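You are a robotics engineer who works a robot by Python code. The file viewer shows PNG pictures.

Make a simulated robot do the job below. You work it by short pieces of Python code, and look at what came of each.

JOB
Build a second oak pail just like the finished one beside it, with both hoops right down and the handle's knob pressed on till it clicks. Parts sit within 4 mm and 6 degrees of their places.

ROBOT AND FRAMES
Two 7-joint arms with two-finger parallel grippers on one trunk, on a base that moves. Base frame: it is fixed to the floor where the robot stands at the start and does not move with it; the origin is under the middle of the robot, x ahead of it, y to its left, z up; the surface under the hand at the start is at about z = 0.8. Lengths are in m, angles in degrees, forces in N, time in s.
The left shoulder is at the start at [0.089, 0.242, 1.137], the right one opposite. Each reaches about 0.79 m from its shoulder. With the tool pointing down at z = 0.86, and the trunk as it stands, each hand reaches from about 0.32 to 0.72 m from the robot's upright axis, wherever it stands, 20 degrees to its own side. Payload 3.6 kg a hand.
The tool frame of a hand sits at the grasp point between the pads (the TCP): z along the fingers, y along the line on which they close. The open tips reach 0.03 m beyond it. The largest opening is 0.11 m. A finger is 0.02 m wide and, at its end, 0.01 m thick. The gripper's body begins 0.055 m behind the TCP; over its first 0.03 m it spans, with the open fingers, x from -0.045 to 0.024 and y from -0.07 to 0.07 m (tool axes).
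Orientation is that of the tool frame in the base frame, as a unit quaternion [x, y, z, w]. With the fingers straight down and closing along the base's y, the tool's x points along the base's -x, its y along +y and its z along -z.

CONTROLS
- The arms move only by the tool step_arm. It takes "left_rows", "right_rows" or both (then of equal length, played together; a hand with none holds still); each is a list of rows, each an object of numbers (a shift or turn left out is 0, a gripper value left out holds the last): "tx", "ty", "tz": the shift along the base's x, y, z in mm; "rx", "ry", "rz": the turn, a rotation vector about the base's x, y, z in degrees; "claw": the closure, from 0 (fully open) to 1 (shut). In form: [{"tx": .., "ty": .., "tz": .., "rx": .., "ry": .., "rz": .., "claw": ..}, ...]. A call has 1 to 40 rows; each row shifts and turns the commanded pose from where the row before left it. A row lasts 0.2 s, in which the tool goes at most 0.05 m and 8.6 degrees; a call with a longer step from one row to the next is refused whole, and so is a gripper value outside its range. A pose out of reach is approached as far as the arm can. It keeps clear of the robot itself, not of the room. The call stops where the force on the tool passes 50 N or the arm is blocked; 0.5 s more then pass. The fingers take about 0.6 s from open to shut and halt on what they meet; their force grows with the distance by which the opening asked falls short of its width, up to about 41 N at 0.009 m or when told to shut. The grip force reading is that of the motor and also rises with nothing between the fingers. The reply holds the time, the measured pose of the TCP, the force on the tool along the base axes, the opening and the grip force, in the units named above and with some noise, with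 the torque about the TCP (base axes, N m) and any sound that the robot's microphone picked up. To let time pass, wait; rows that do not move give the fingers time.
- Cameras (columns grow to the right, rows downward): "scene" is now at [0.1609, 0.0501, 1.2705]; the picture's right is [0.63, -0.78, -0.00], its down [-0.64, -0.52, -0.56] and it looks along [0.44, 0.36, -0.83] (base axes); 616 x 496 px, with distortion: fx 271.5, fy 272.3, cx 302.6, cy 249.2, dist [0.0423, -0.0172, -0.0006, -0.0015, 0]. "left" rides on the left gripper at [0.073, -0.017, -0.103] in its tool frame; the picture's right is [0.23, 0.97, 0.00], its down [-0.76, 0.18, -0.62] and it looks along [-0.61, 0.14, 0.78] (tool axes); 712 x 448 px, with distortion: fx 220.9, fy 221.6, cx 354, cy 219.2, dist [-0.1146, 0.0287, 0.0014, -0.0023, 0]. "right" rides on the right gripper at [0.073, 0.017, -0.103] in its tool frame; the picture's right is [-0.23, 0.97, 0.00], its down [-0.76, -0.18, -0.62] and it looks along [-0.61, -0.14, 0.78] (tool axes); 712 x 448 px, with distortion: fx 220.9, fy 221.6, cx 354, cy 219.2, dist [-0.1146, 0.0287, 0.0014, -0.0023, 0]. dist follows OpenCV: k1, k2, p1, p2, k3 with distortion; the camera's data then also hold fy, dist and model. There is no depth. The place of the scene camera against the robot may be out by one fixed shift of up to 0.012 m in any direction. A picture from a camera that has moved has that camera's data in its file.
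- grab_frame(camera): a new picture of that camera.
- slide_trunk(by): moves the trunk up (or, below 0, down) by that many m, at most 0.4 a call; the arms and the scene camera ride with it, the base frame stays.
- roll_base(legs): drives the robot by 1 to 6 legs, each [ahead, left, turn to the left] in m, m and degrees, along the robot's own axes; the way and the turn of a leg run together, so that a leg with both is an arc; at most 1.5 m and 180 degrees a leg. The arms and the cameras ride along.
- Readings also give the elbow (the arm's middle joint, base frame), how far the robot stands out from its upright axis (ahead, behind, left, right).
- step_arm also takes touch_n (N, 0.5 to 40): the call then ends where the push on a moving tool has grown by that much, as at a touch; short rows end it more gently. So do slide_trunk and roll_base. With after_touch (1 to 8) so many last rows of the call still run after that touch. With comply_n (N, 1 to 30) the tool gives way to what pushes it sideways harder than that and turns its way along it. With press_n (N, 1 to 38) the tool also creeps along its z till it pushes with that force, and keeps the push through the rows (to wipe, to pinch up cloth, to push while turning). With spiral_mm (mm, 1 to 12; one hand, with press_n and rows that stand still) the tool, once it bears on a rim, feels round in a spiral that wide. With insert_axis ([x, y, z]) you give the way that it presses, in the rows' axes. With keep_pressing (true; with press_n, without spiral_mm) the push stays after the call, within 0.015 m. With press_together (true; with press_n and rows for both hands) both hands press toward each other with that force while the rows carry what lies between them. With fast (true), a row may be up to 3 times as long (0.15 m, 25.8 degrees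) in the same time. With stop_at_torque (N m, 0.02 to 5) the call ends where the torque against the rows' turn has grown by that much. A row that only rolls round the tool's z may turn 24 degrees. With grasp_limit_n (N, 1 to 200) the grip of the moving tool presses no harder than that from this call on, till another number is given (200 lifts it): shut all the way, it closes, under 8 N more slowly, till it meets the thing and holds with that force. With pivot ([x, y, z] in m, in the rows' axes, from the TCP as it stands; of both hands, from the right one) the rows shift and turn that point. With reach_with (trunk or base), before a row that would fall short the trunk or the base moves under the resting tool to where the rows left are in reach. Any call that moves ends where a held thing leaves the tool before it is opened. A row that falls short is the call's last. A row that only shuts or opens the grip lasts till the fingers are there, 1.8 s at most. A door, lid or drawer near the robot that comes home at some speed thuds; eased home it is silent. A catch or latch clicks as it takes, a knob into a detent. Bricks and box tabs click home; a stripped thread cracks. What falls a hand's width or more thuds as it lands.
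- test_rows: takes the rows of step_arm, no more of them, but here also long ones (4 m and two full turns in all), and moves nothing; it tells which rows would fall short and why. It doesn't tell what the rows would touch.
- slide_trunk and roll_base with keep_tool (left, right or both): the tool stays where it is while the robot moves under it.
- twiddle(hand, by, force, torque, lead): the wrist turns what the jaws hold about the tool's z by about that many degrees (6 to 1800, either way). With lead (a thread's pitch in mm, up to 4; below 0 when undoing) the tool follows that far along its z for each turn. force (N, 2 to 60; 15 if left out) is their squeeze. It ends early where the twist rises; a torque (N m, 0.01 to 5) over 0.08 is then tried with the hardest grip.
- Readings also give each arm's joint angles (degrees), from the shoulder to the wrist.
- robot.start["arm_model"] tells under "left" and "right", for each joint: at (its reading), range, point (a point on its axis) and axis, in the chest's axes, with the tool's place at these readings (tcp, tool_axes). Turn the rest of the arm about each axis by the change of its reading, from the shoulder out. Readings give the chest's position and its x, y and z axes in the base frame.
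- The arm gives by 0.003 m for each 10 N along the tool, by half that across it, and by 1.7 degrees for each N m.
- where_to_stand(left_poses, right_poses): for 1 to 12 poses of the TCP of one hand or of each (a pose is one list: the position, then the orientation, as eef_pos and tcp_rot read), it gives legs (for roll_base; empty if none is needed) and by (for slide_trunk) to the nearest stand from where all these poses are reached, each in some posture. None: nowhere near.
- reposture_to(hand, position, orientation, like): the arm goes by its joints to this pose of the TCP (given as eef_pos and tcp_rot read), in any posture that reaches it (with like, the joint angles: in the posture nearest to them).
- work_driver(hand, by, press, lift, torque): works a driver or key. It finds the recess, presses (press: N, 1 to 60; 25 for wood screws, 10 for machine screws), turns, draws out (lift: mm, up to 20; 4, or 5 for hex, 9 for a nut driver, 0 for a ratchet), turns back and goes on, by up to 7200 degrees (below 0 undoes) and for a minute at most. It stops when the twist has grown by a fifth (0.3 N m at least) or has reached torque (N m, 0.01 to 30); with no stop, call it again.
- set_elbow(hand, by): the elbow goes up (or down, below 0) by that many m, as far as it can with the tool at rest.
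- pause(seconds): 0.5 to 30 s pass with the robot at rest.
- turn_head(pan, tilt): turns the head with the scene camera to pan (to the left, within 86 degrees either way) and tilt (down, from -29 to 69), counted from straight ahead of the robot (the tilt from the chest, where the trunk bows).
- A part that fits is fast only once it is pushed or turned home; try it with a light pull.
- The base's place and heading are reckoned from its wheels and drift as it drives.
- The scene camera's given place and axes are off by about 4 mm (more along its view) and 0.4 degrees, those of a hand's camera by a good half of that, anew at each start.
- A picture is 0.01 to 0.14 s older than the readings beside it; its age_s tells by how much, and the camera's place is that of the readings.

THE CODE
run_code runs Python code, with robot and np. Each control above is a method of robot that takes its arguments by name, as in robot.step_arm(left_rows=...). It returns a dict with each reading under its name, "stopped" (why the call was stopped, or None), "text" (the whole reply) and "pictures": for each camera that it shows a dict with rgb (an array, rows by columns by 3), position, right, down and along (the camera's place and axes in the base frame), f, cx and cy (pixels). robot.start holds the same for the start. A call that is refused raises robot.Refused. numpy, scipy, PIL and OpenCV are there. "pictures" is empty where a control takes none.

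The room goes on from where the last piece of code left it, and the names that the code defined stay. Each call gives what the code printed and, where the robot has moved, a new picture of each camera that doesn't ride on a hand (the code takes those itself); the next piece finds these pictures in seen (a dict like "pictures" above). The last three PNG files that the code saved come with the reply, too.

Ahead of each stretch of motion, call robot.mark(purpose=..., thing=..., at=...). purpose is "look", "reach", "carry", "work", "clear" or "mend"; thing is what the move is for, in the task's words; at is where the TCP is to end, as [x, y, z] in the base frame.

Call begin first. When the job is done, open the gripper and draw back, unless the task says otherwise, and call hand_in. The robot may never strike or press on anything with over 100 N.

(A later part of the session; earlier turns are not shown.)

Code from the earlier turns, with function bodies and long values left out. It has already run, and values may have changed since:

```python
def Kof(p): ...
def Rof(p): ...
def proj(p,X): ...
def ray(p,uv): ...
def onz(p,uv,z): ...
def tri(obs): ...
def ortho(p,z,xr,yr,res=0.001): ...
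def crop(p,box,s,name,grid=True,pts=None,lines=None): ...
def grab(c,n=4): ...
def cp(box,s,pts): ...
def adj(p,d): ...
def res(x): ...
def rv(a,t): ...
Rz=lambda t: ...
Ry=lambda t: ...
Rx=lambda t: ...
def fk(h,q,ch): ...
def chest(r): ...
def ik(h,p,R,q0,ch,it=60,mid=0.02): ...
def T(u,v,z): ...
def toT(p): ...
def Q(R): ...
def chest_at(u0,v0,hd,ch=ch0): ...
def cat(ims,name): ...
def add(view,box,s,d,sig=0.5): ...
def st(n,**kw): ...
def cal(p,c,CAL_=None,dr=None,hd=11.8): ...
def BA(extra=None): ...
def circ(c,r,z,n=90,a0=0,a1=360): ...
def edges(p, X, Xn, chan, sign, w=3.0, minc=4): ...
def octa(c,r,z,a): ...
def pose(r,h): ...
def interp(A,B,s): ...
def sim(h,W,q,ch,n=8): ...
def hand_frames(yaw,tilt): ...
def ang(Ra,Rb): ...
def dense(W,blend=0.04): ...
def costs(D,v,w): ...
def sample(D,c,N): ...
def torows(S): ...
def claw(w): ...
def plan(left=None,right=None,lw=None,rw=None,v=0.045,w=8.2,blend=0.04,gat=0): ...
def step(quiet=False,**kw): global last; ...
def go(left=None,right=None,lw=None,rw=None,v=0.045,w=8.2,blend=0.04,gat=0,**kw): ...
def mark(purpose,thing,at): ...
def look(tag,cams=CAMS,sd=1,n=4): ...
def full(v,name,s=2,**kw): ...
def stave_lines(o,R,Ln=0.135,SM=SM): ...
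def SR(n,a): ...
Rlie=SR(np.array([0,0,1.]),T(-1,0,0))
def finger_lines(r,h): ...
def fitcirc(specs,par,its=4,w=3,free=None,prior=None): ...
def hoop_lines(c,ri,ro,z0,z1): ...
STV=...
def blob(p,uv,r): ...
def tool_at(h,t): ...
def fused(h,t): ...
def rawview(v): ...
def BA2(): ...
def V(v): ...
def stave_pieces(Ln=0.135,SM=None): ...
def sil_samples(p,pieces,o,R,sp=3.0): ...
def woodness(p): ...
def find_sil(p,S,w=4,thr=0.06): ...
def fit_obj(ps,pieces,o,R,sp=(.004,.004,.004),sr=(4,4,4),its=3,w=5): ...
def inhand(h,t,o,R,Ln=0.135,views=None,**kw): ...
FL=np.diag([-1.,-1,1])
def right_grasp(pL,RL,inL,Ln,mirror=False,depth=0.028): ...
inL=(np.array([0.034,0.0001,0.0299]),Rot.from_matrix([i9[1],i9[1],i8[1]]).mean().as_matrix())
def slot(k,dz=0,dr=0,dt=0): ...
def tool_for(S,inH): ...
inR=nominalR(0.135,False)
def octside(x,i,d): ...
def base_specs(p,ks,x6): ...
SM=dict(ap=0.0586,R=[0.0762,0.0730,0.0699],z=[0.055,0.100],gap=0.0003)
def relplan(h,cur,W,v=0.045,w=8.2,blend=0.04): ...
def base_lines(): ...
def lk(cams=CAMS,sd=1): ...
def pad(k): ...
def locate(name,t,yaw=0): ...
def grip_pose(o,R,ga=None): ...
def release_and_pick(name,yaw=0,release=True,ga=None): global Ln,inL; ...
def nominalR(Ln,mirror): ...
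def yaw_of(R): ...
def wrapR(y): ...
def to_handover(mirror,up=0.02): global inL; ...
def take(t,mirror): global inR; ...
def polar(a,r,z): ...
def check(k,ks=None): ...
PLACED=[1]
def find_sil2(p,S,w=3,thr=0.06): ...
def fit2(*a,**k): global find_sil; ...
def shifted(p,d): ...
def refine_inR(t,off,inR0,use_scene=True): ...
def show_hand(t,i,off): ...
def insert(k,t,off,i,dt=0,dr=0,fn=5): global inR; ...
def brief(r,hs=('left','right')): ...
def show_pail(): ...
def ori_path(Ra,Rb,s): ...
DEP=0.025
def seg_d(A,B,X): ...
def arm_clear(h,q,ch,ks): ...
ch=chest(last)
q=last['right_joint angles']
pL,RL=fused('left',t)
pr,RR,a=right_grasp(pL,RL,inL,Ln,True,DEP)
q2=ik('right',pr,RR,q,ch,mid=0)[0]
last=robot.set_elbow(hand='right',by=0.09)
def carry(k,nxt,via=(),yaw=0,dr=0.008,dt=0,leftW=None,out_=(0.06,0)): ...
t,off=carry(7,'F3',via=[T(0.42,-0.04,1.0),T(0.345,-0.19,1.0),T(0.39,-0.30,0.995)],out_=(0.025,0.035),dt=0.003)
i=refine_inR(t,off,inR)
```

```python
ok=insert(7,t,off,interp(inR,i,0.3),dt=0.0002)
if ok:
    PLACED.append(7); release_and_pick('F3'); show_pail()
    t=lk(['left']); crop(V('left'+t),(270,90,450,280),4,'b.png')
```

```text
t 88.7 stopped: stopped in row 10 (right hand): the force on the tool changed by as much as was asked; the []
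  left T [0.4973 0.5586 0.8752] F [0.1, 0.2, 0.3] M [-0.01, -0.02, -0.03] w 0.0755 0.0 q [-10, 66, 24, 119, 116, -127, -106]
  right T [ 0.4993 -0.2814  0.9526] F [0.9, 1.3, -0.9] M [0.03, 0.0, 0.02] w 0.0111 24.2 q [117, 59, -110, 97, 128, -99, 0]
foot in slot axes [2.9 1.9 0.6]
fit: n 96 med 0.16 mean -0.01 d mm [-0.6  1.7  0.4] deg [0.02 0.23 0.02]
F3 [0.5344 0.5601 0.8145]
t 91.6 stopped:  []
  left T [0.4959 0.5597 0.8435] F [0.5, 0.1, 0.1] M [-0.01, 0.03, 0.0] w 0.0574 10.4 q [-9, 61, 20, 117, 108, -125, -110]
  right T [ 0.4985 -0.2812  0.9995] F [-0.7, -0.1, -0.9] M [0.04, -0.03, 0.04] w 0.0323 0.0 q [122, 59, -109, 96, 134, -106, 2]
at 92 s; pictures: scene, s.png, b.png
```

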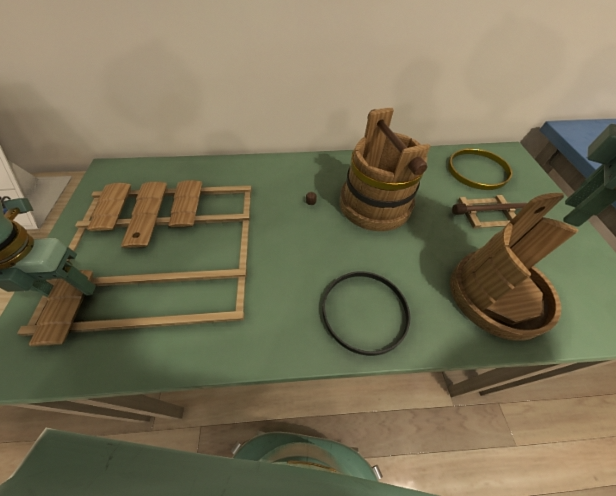

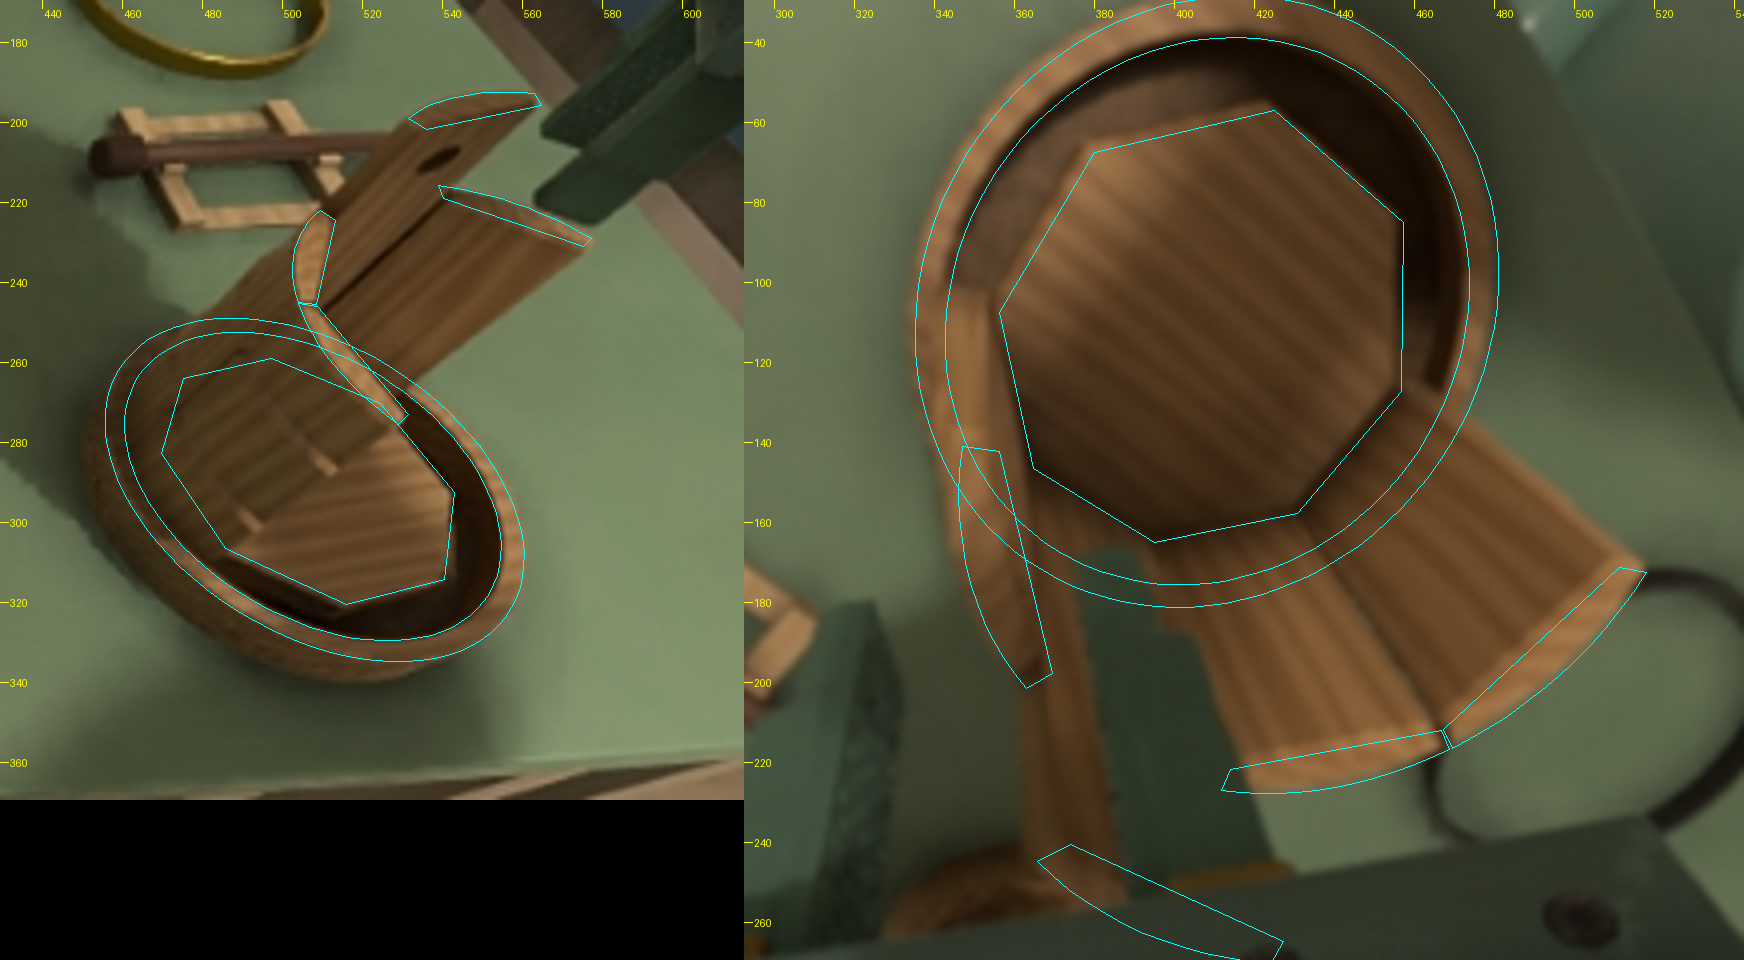

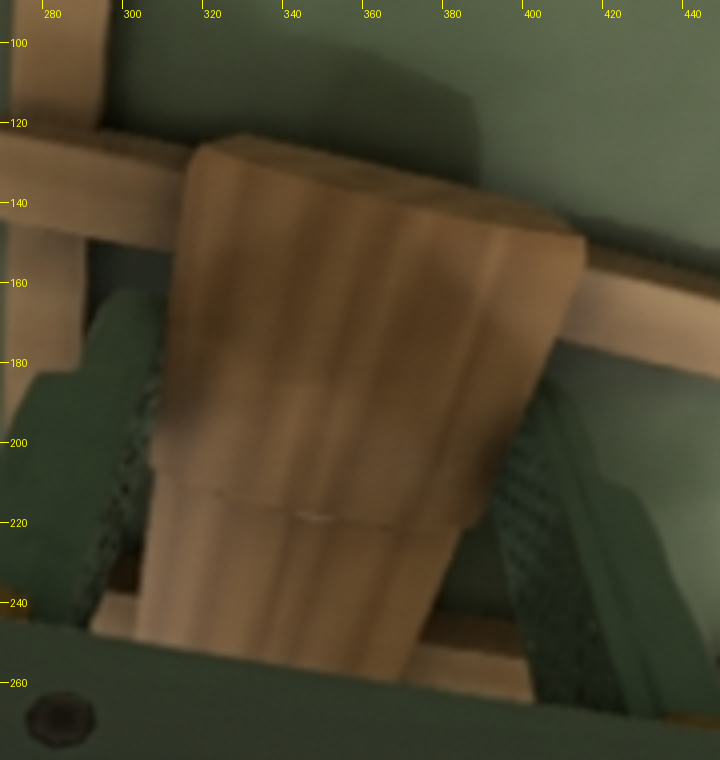

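```python
Hp=T(0.54,0.24,0.95); RLH,RRH,aH,nH=hand_frames(75,45)
def to_handover(mirror,up=0.02,rise=None):
    global inL
    pL,RL=pose(last,'left'); pR,RRc=pose(last,'right')
    pr,RR,a=right_grasp(Hp,RLH@FL,inL,Ln,mirror,DEP); pre=pr+a*0.055
    dl=dense([(pL,RL),(pL+[0,0,0.055],RL),(Hp,RLH@FL)],0.022); cl=costs(dl,0.024,5.5)
    W=[(pR,RRc)]; p0=pR
    if rise: p0=np.r_[pR[:2],rise]; W.append((p0,RRc))
    W+=[(p0+(pre-p0)*s+[0,0,up],ori_path(RRc,RR,s)) for s in (0.33,0.67)]+[(pre,RR)]
    dr_=dense(W,0.025); cr=costs(dr_,0.035,8); N=int(np.ceil(max(cl[-1],cr[-1])))+1
    k=dict(left_rows=torows(sample(dl,cl,N)),right_rows=torows(sample(dr_,cr,N))); tx=robot.test_rows(**k)['text']; print(N,tx)
    assert tx.startswith('every')
    mark('carry','stave',Hp); r=step(**k); assert not r['stopped']
    t=lk(); p,Rt=fused('left',t)
    i=inhand('left',t,p+Rt@inL[0],Rt@inL[1],Ln,views=['left'+t,'scene'+t,'right'+t],sr=(1,0.5,1)); inL=i
    Ls=stave_lines(p+Rt@i[0],Rt@i[1],Ln,SM)+finger_lines(last,'right')
    cat([crop(V('scene'+t),(190,130,350,260),5,'h.png',lines=Ls),crop(V('right'+t),(290,80,420,260),4,'h.png',lines=Ls)],'h.png')
    pr,RR,a=right_grasp(p,Rt,inL,Ln,mirror,DEP); q2=ik('right',pr,RR,last['right_joint angles'],chest(last),mid=0)[0]; print('arm clearance at the grip',arm_clear('right',q2,chest(last),PLACED))
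    return t
t=to_handover(True,up=0.005,rise=1.06)
```

```text
19 every row is in reach
t 95.9 stopped:  []
  left T [0.5403 0.24   0.9491] F [0.8, 0.6, -0.5] M [0.05, 0.03, 0.0] w 0.0574 10.1 q [50, 49, -34, 112, 129, -99, -16]
  right T [0.5051 0.1175 1.043 ] F [0.9, 0.6, 0.1] M [-0.01, -0.01, -0.02] w 0.0323 0.1 q [95, 29, -76, 113, 111, -68, -75]
fit: n 188 med 0.37 mean -0.01 d mm [-0.6 -0.6  0.1] deg [ 0.63  0.15 -0.97]
arm clearance at the grip (np.float64(0.15), array([ 0.369, -0.24 ,  1.089]))
at 96 s; pictures: scene, h.png
```

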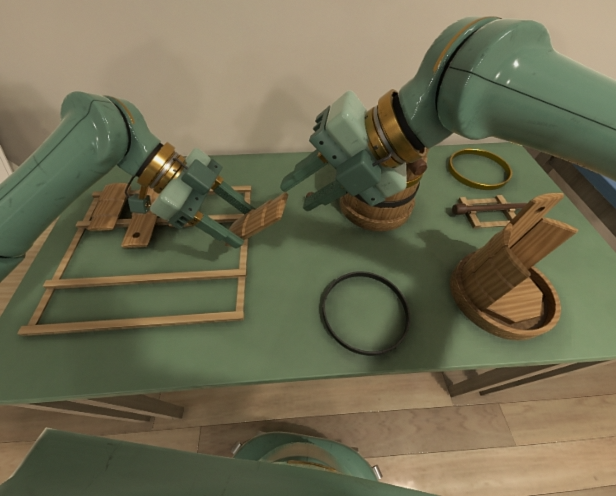

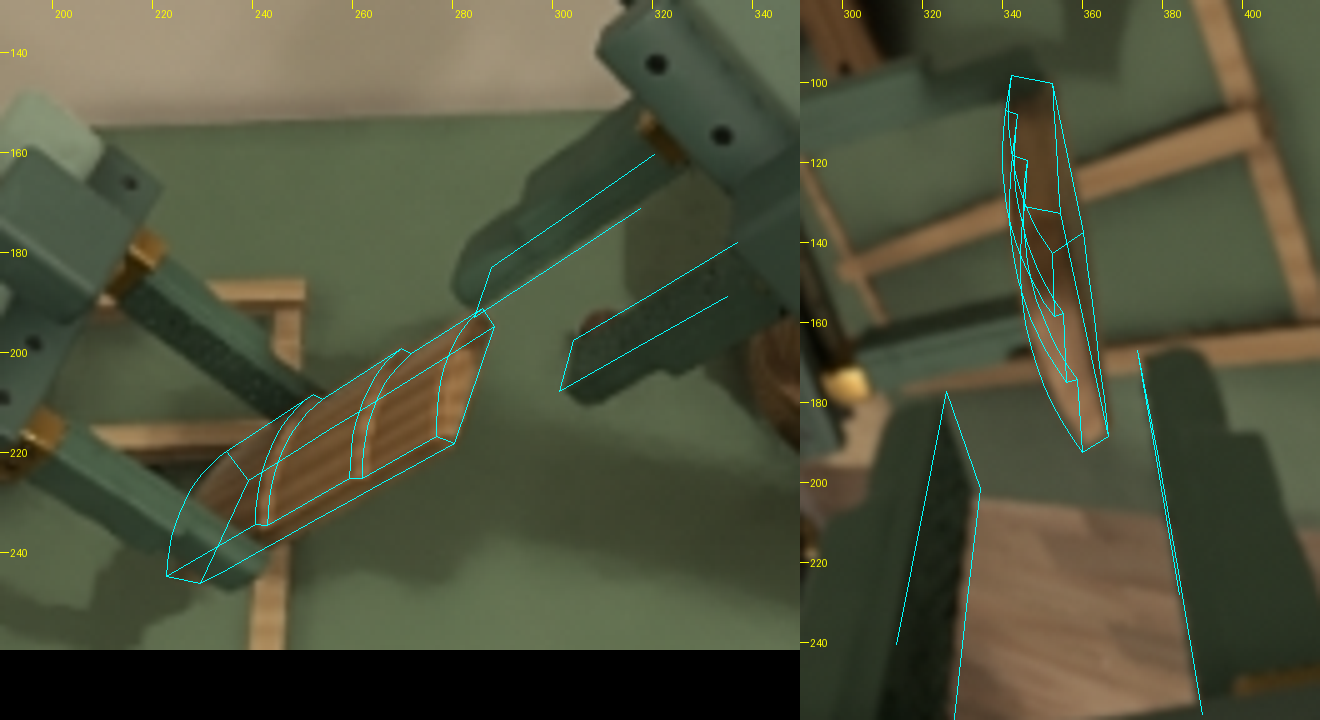

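```python
STV['B1']=(0.782,0.3905,0.135);STV['B2']=(0.7812,0.4755,0.185);STV['B3']=(0.7805,0.5605,0.135)
take(t,True)
t,off=carry(6,'B1',via=[T(0.42,-0.04,1.015),T(0.345,-0.19,1.0),T(0.365,-0.29,0.995)],out_=(0.02,0.035),dt=0.004)
i=refine_inR(t,off,inR); show_hand(t,i,off)
```

```text
t 98.1 stopped:  []
  left T [0.5403 0.2401 0.95  ] F [1.2, 0.0, 0.9] M [0.01, 0.12, 0.03] w 0.0574 10.2 q [51, 49, -34, 112, 129, -99, -16]
  right T [0.5187 0.1534 1.0041] F [0.0, -0.4, 0.8] M [-0.12, -0.05, 0.09] w 0.011 24.5 q [90, 23, -78, 108, 104, -64, -76]
rows 26 clear 0.03 zmin 0.843 every row is in reach
t 104.0 stopped:  []
  left T [0.7423 0.3917 0.8748] F [-0.1, 0.0, -0.2] M [0.01, 0.0, 0.0] w 0.0759 0.0 q [69, 29, -32, 58, 92, -132, -112]
  right T [ 0.4577 -0.3155  0.9778] F [0.6, -0.2, -0.9] M [-0.02, -0.03, 0.0] w 0.0109 24.5 q [121, 68, -109, 102, 130, -107, 45]
elbows [0.4718 0.4698 1.011 ] [ 0.1789 -0.3912  1.176 ]
base offset in slot axes (t,r) mm [0.6 2.5 0. ] 0.4 102
foot in slot axes [ 3.3 11.3 26.2]
fit: n 122 med 0.2 mean -0.04 d mm [0.3 0.5 1.5] deg [-0.08 -0.11  0.58]
foot shift in tool mm [ 0.6 -0.3 -1.5]
at 104 s; pictures: scene, p.png, q.png, r.png
```

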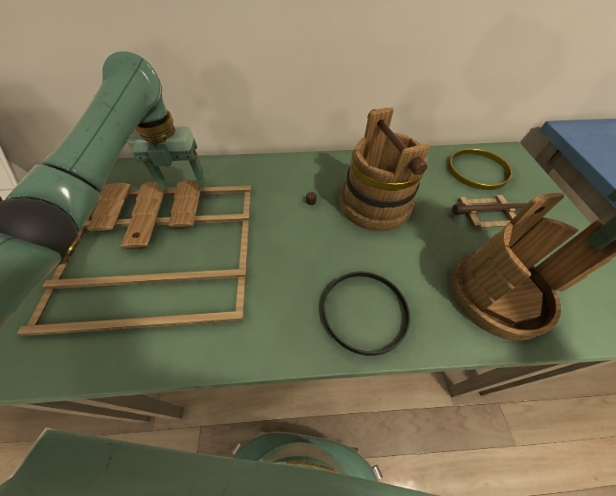

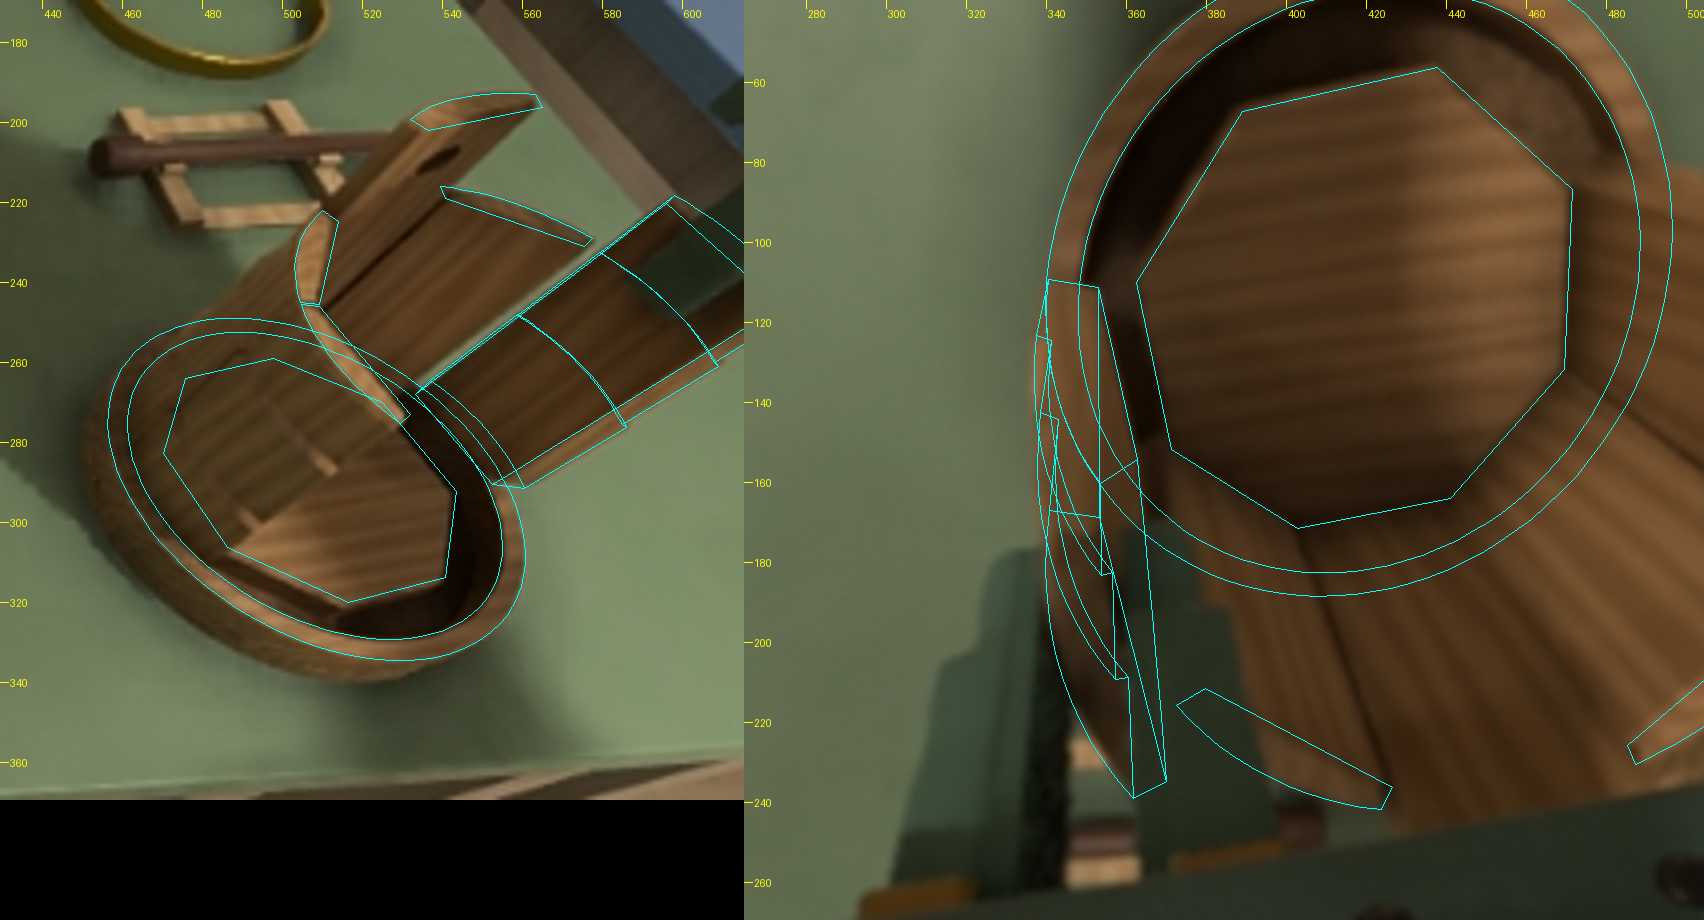

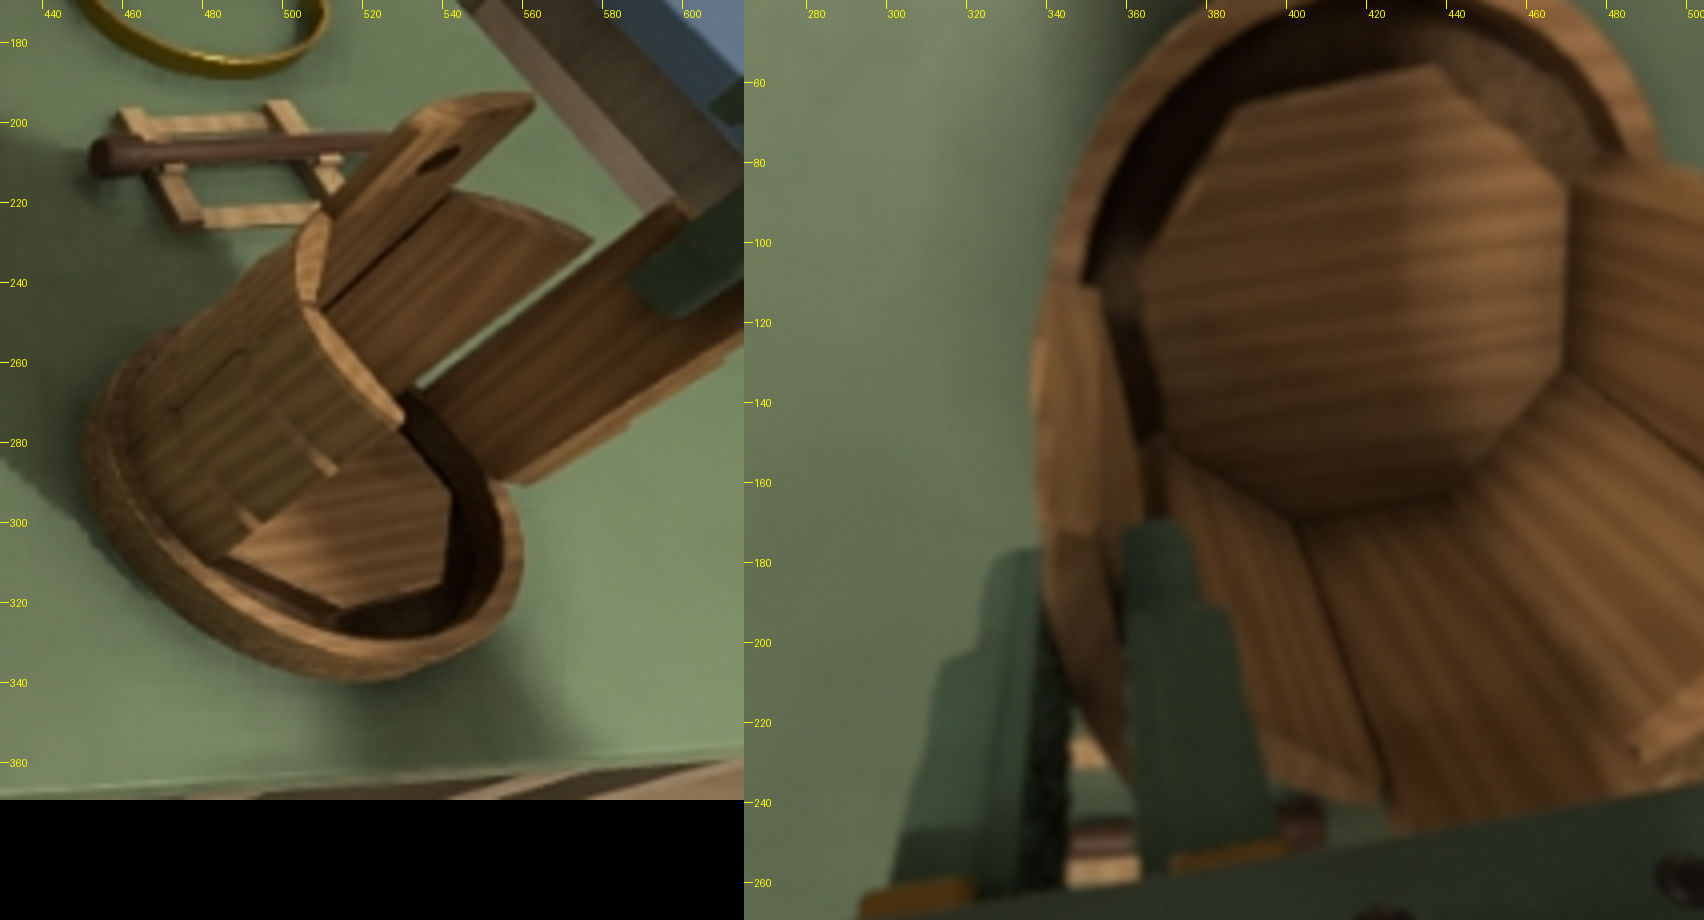

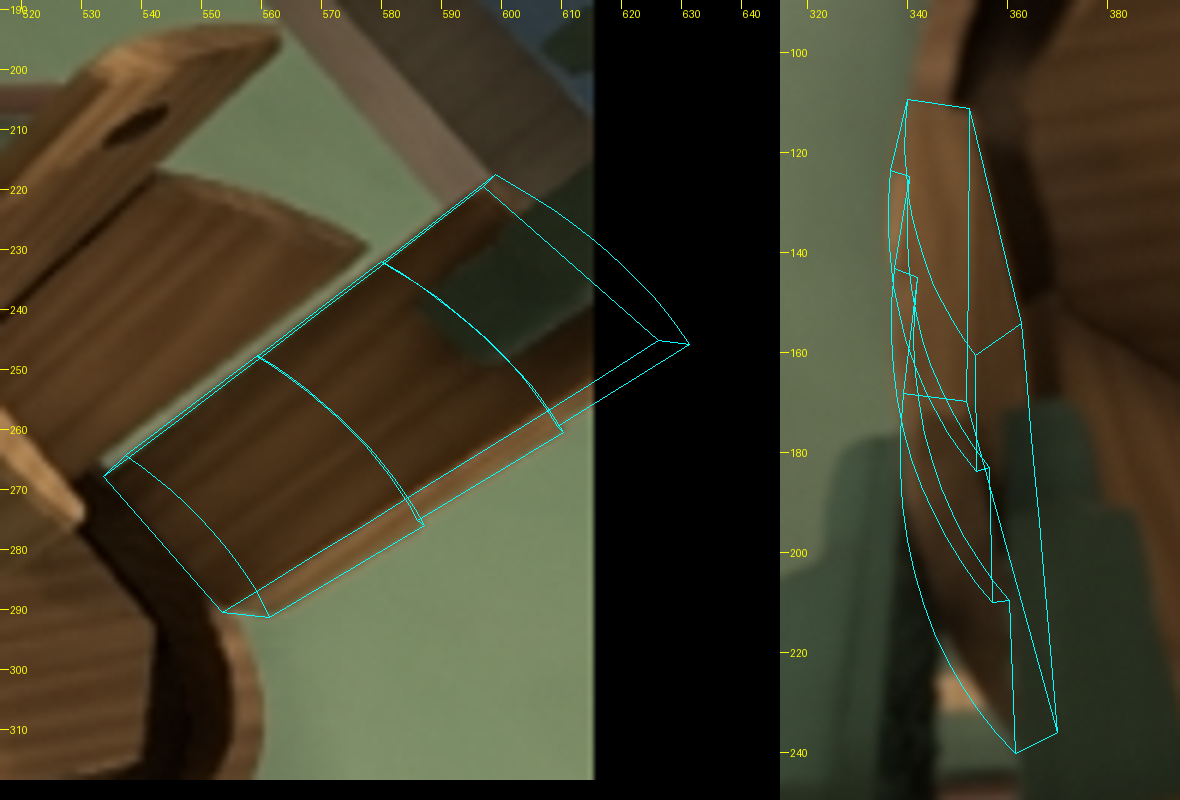

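```python
ok=insert(6,t,off,interp(inR,i,0.4),dt=0.0,dr=-0.0005)
if ok:
    PLACED.append(6); release_and_pick('B1'); show_pail()
    assert 0.057<last['left_grip_width']<0.058
    t=to_handover(False,up=0.012)
```

```text
t 106.7 stopped: stopped in row 11 (right hand): the force on the tool changed by as much as was asked; the []
  left T [0.7421 0.3916 0.8747] F [0.1, 1.4, -0.6] M [-0.02, 0.02, 0.02] w 0.0759 0.0 q [69, 29, -32, 58, 92, -132, -111]
  right T [ 0.4549 -0.3048  0.9528] F [0.8, -1.8, -0.4] M [-0.14, -0.12, -0.02] w 0.011 24.3 q [117, 68, -109, 104, 126, -102, 45]
foot in slot axes [3.2 0.8 1.3]
fit: n 99 med 0.23 mean -0.01 d mm [-1.1  1.7  1.9] deg [0.06 0.29 0.02]
B1 [0.7801 0.3916 0.8145]
t 109.6 stopped:  []
  left T [0.7423 0.3908 0.8434] F [-0.6, -0.9, -0.6] M [0.01, -0.01, 0.01] w 0.0576 5.7 q [67, 28, -32, 56, 87, -126, -116]
  right T [ 0.4548 -0.3049  0.9988] F [0.4, 0.7, -0.8] M [0.02, 0.02, -0.03] w 0.0322 0.1 q [123, 68, -108, 103, 134, -110, 48]
19 every row is in reach
t 114.0 stopped:  []
  left T [0.541  0.2389 0.9522] F [0.3, -0.4, -1.0] M [0.04, -0.02, -0.04] w 0.0579 5.0 q [53, 50, -37, 112, 129, -96, -17]
  right T [0.5088 0.1159 1.0435] F [-1.2, 0.2, -0.4] M [-0.01, -0.01, -0.01] w 0.0322 0.0 q [114, 30, -97, 112, 118, -47, 94]
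fit: n 174 med 0.53 mean -0.18 d mm [-0.2 -1.7  0.7] deg [1.06 0.04 0.84]
arm clearance at the grip (np.float64(0.196), array([ 0.368, -0.246,  1.176]))
at 114 s; pictures: scene, s.png, h.png
```

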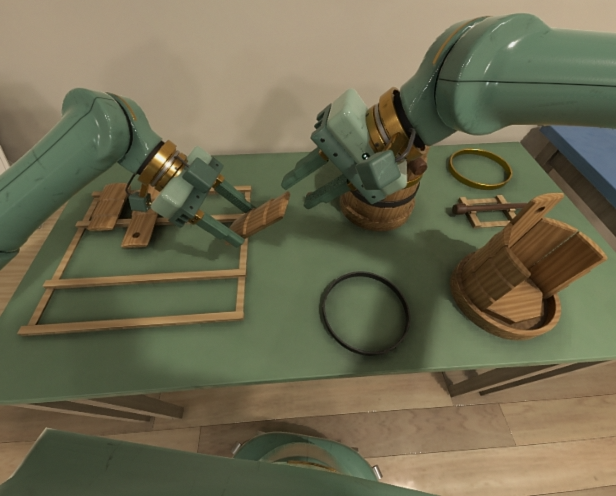

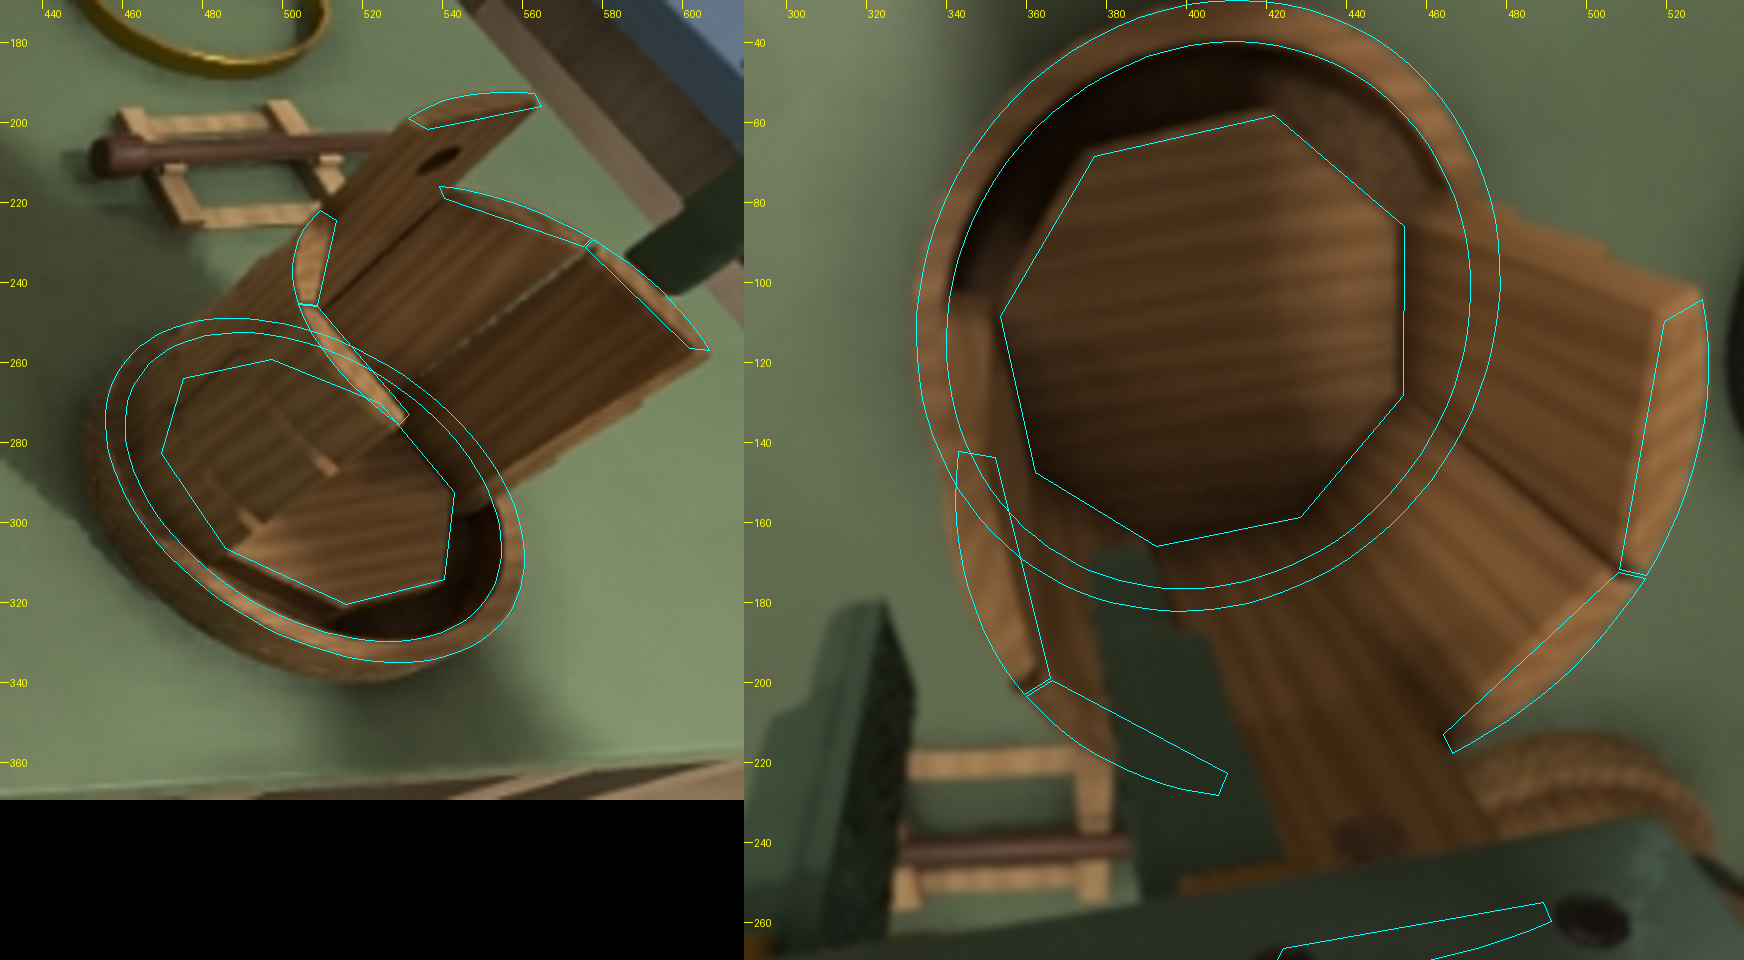

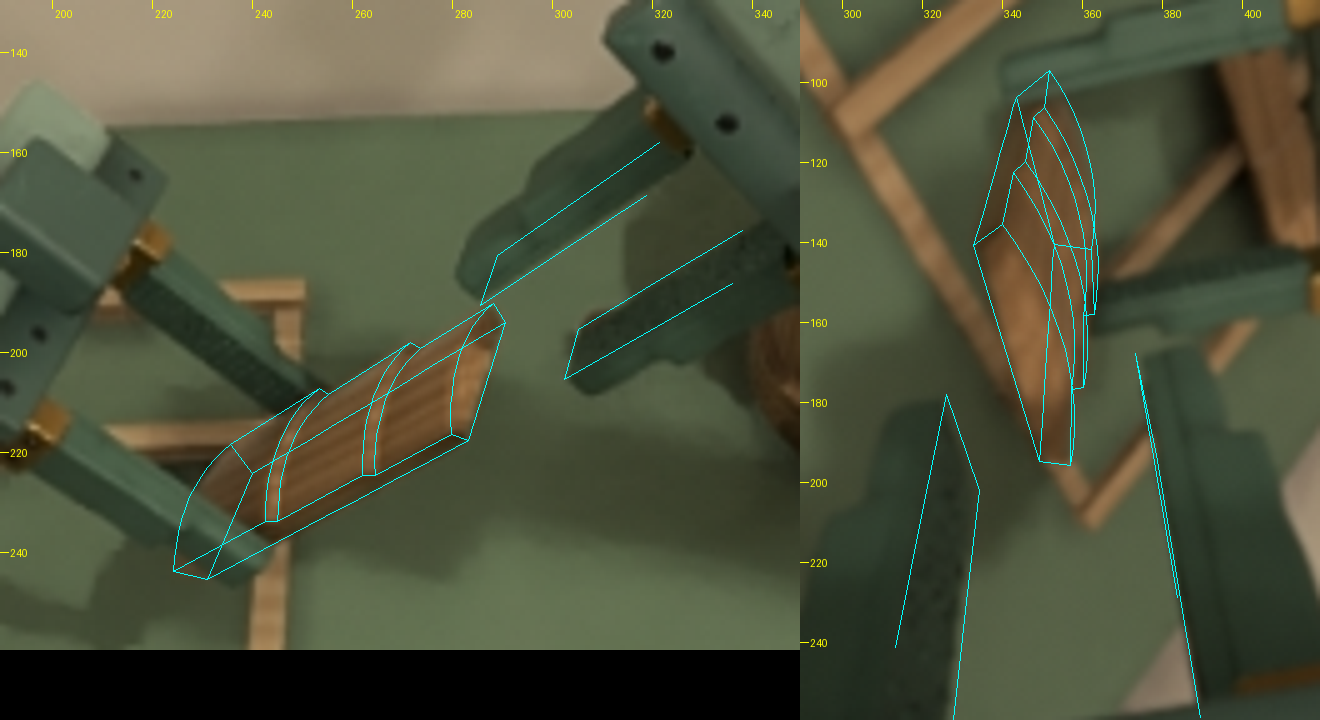

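```python
take(t,False)
t,off=carry(5,'B3',via=[T(0.42,-0.04,1.015),T(0.35,-0.18,1.0)],out_=(0.02,0.035),dt=0.004)
i=refine_inR(t,off,inR); show_hand(t,i,off)
```

```text
t 116.0 stopped:  []
  left T [0.5423 0.2406 0.9503] F [1.2, 1.0, -1.2] M [0.01, 0.01, 0.05] w 0.0579 7.9 q [53, 50, -37, 112, 129, -96, -17]
  right T [0.5149 0.1508 1.004 ] F [-0.3, -0.1, 0.2] M [-0.02, 0.05, 0.06] w 0.0112 15.2 q [110, 24, -101, 109, 110, -40, 95]
rows 26 clear 0.03 zmin 0.843 every row is in reach
t 121.8 stopped:  []
  left T [0.7434 0.5602 0.8748] F [0.6, 0.2, -0.4] M [-0.01, -0.03, -0.01] w 0.076 0.0 q [73, 42, -34, 43, 91, -121, -139]
  right T [ 0.4019 -0.2997  0.9774] F [-0.4, 0.4, 0.4] M [-0.01, 0.03, -0.01] w 0.011 24.2 q [105, 78, -88, 116, 132, -116, -80]
elbows [0.4543 0.537  1.0448] [ 0.1313 -0.3983  1.147 ]
base offset in slot axes (t,r) mm [-1.5  3.6  0. ] 0.5 42
foot in slot axes [ 3.7  8.3 26.2]
fit: n 101 med 0.94 mean 0.03 d mm [0.5 0.6 0.1] deg [-0.19 -1.04  0.42]
foot shift in tool mm [-3.   0.2 -0.1]
at 122 s; pictures: scene, p.png, q.png, r.png
```

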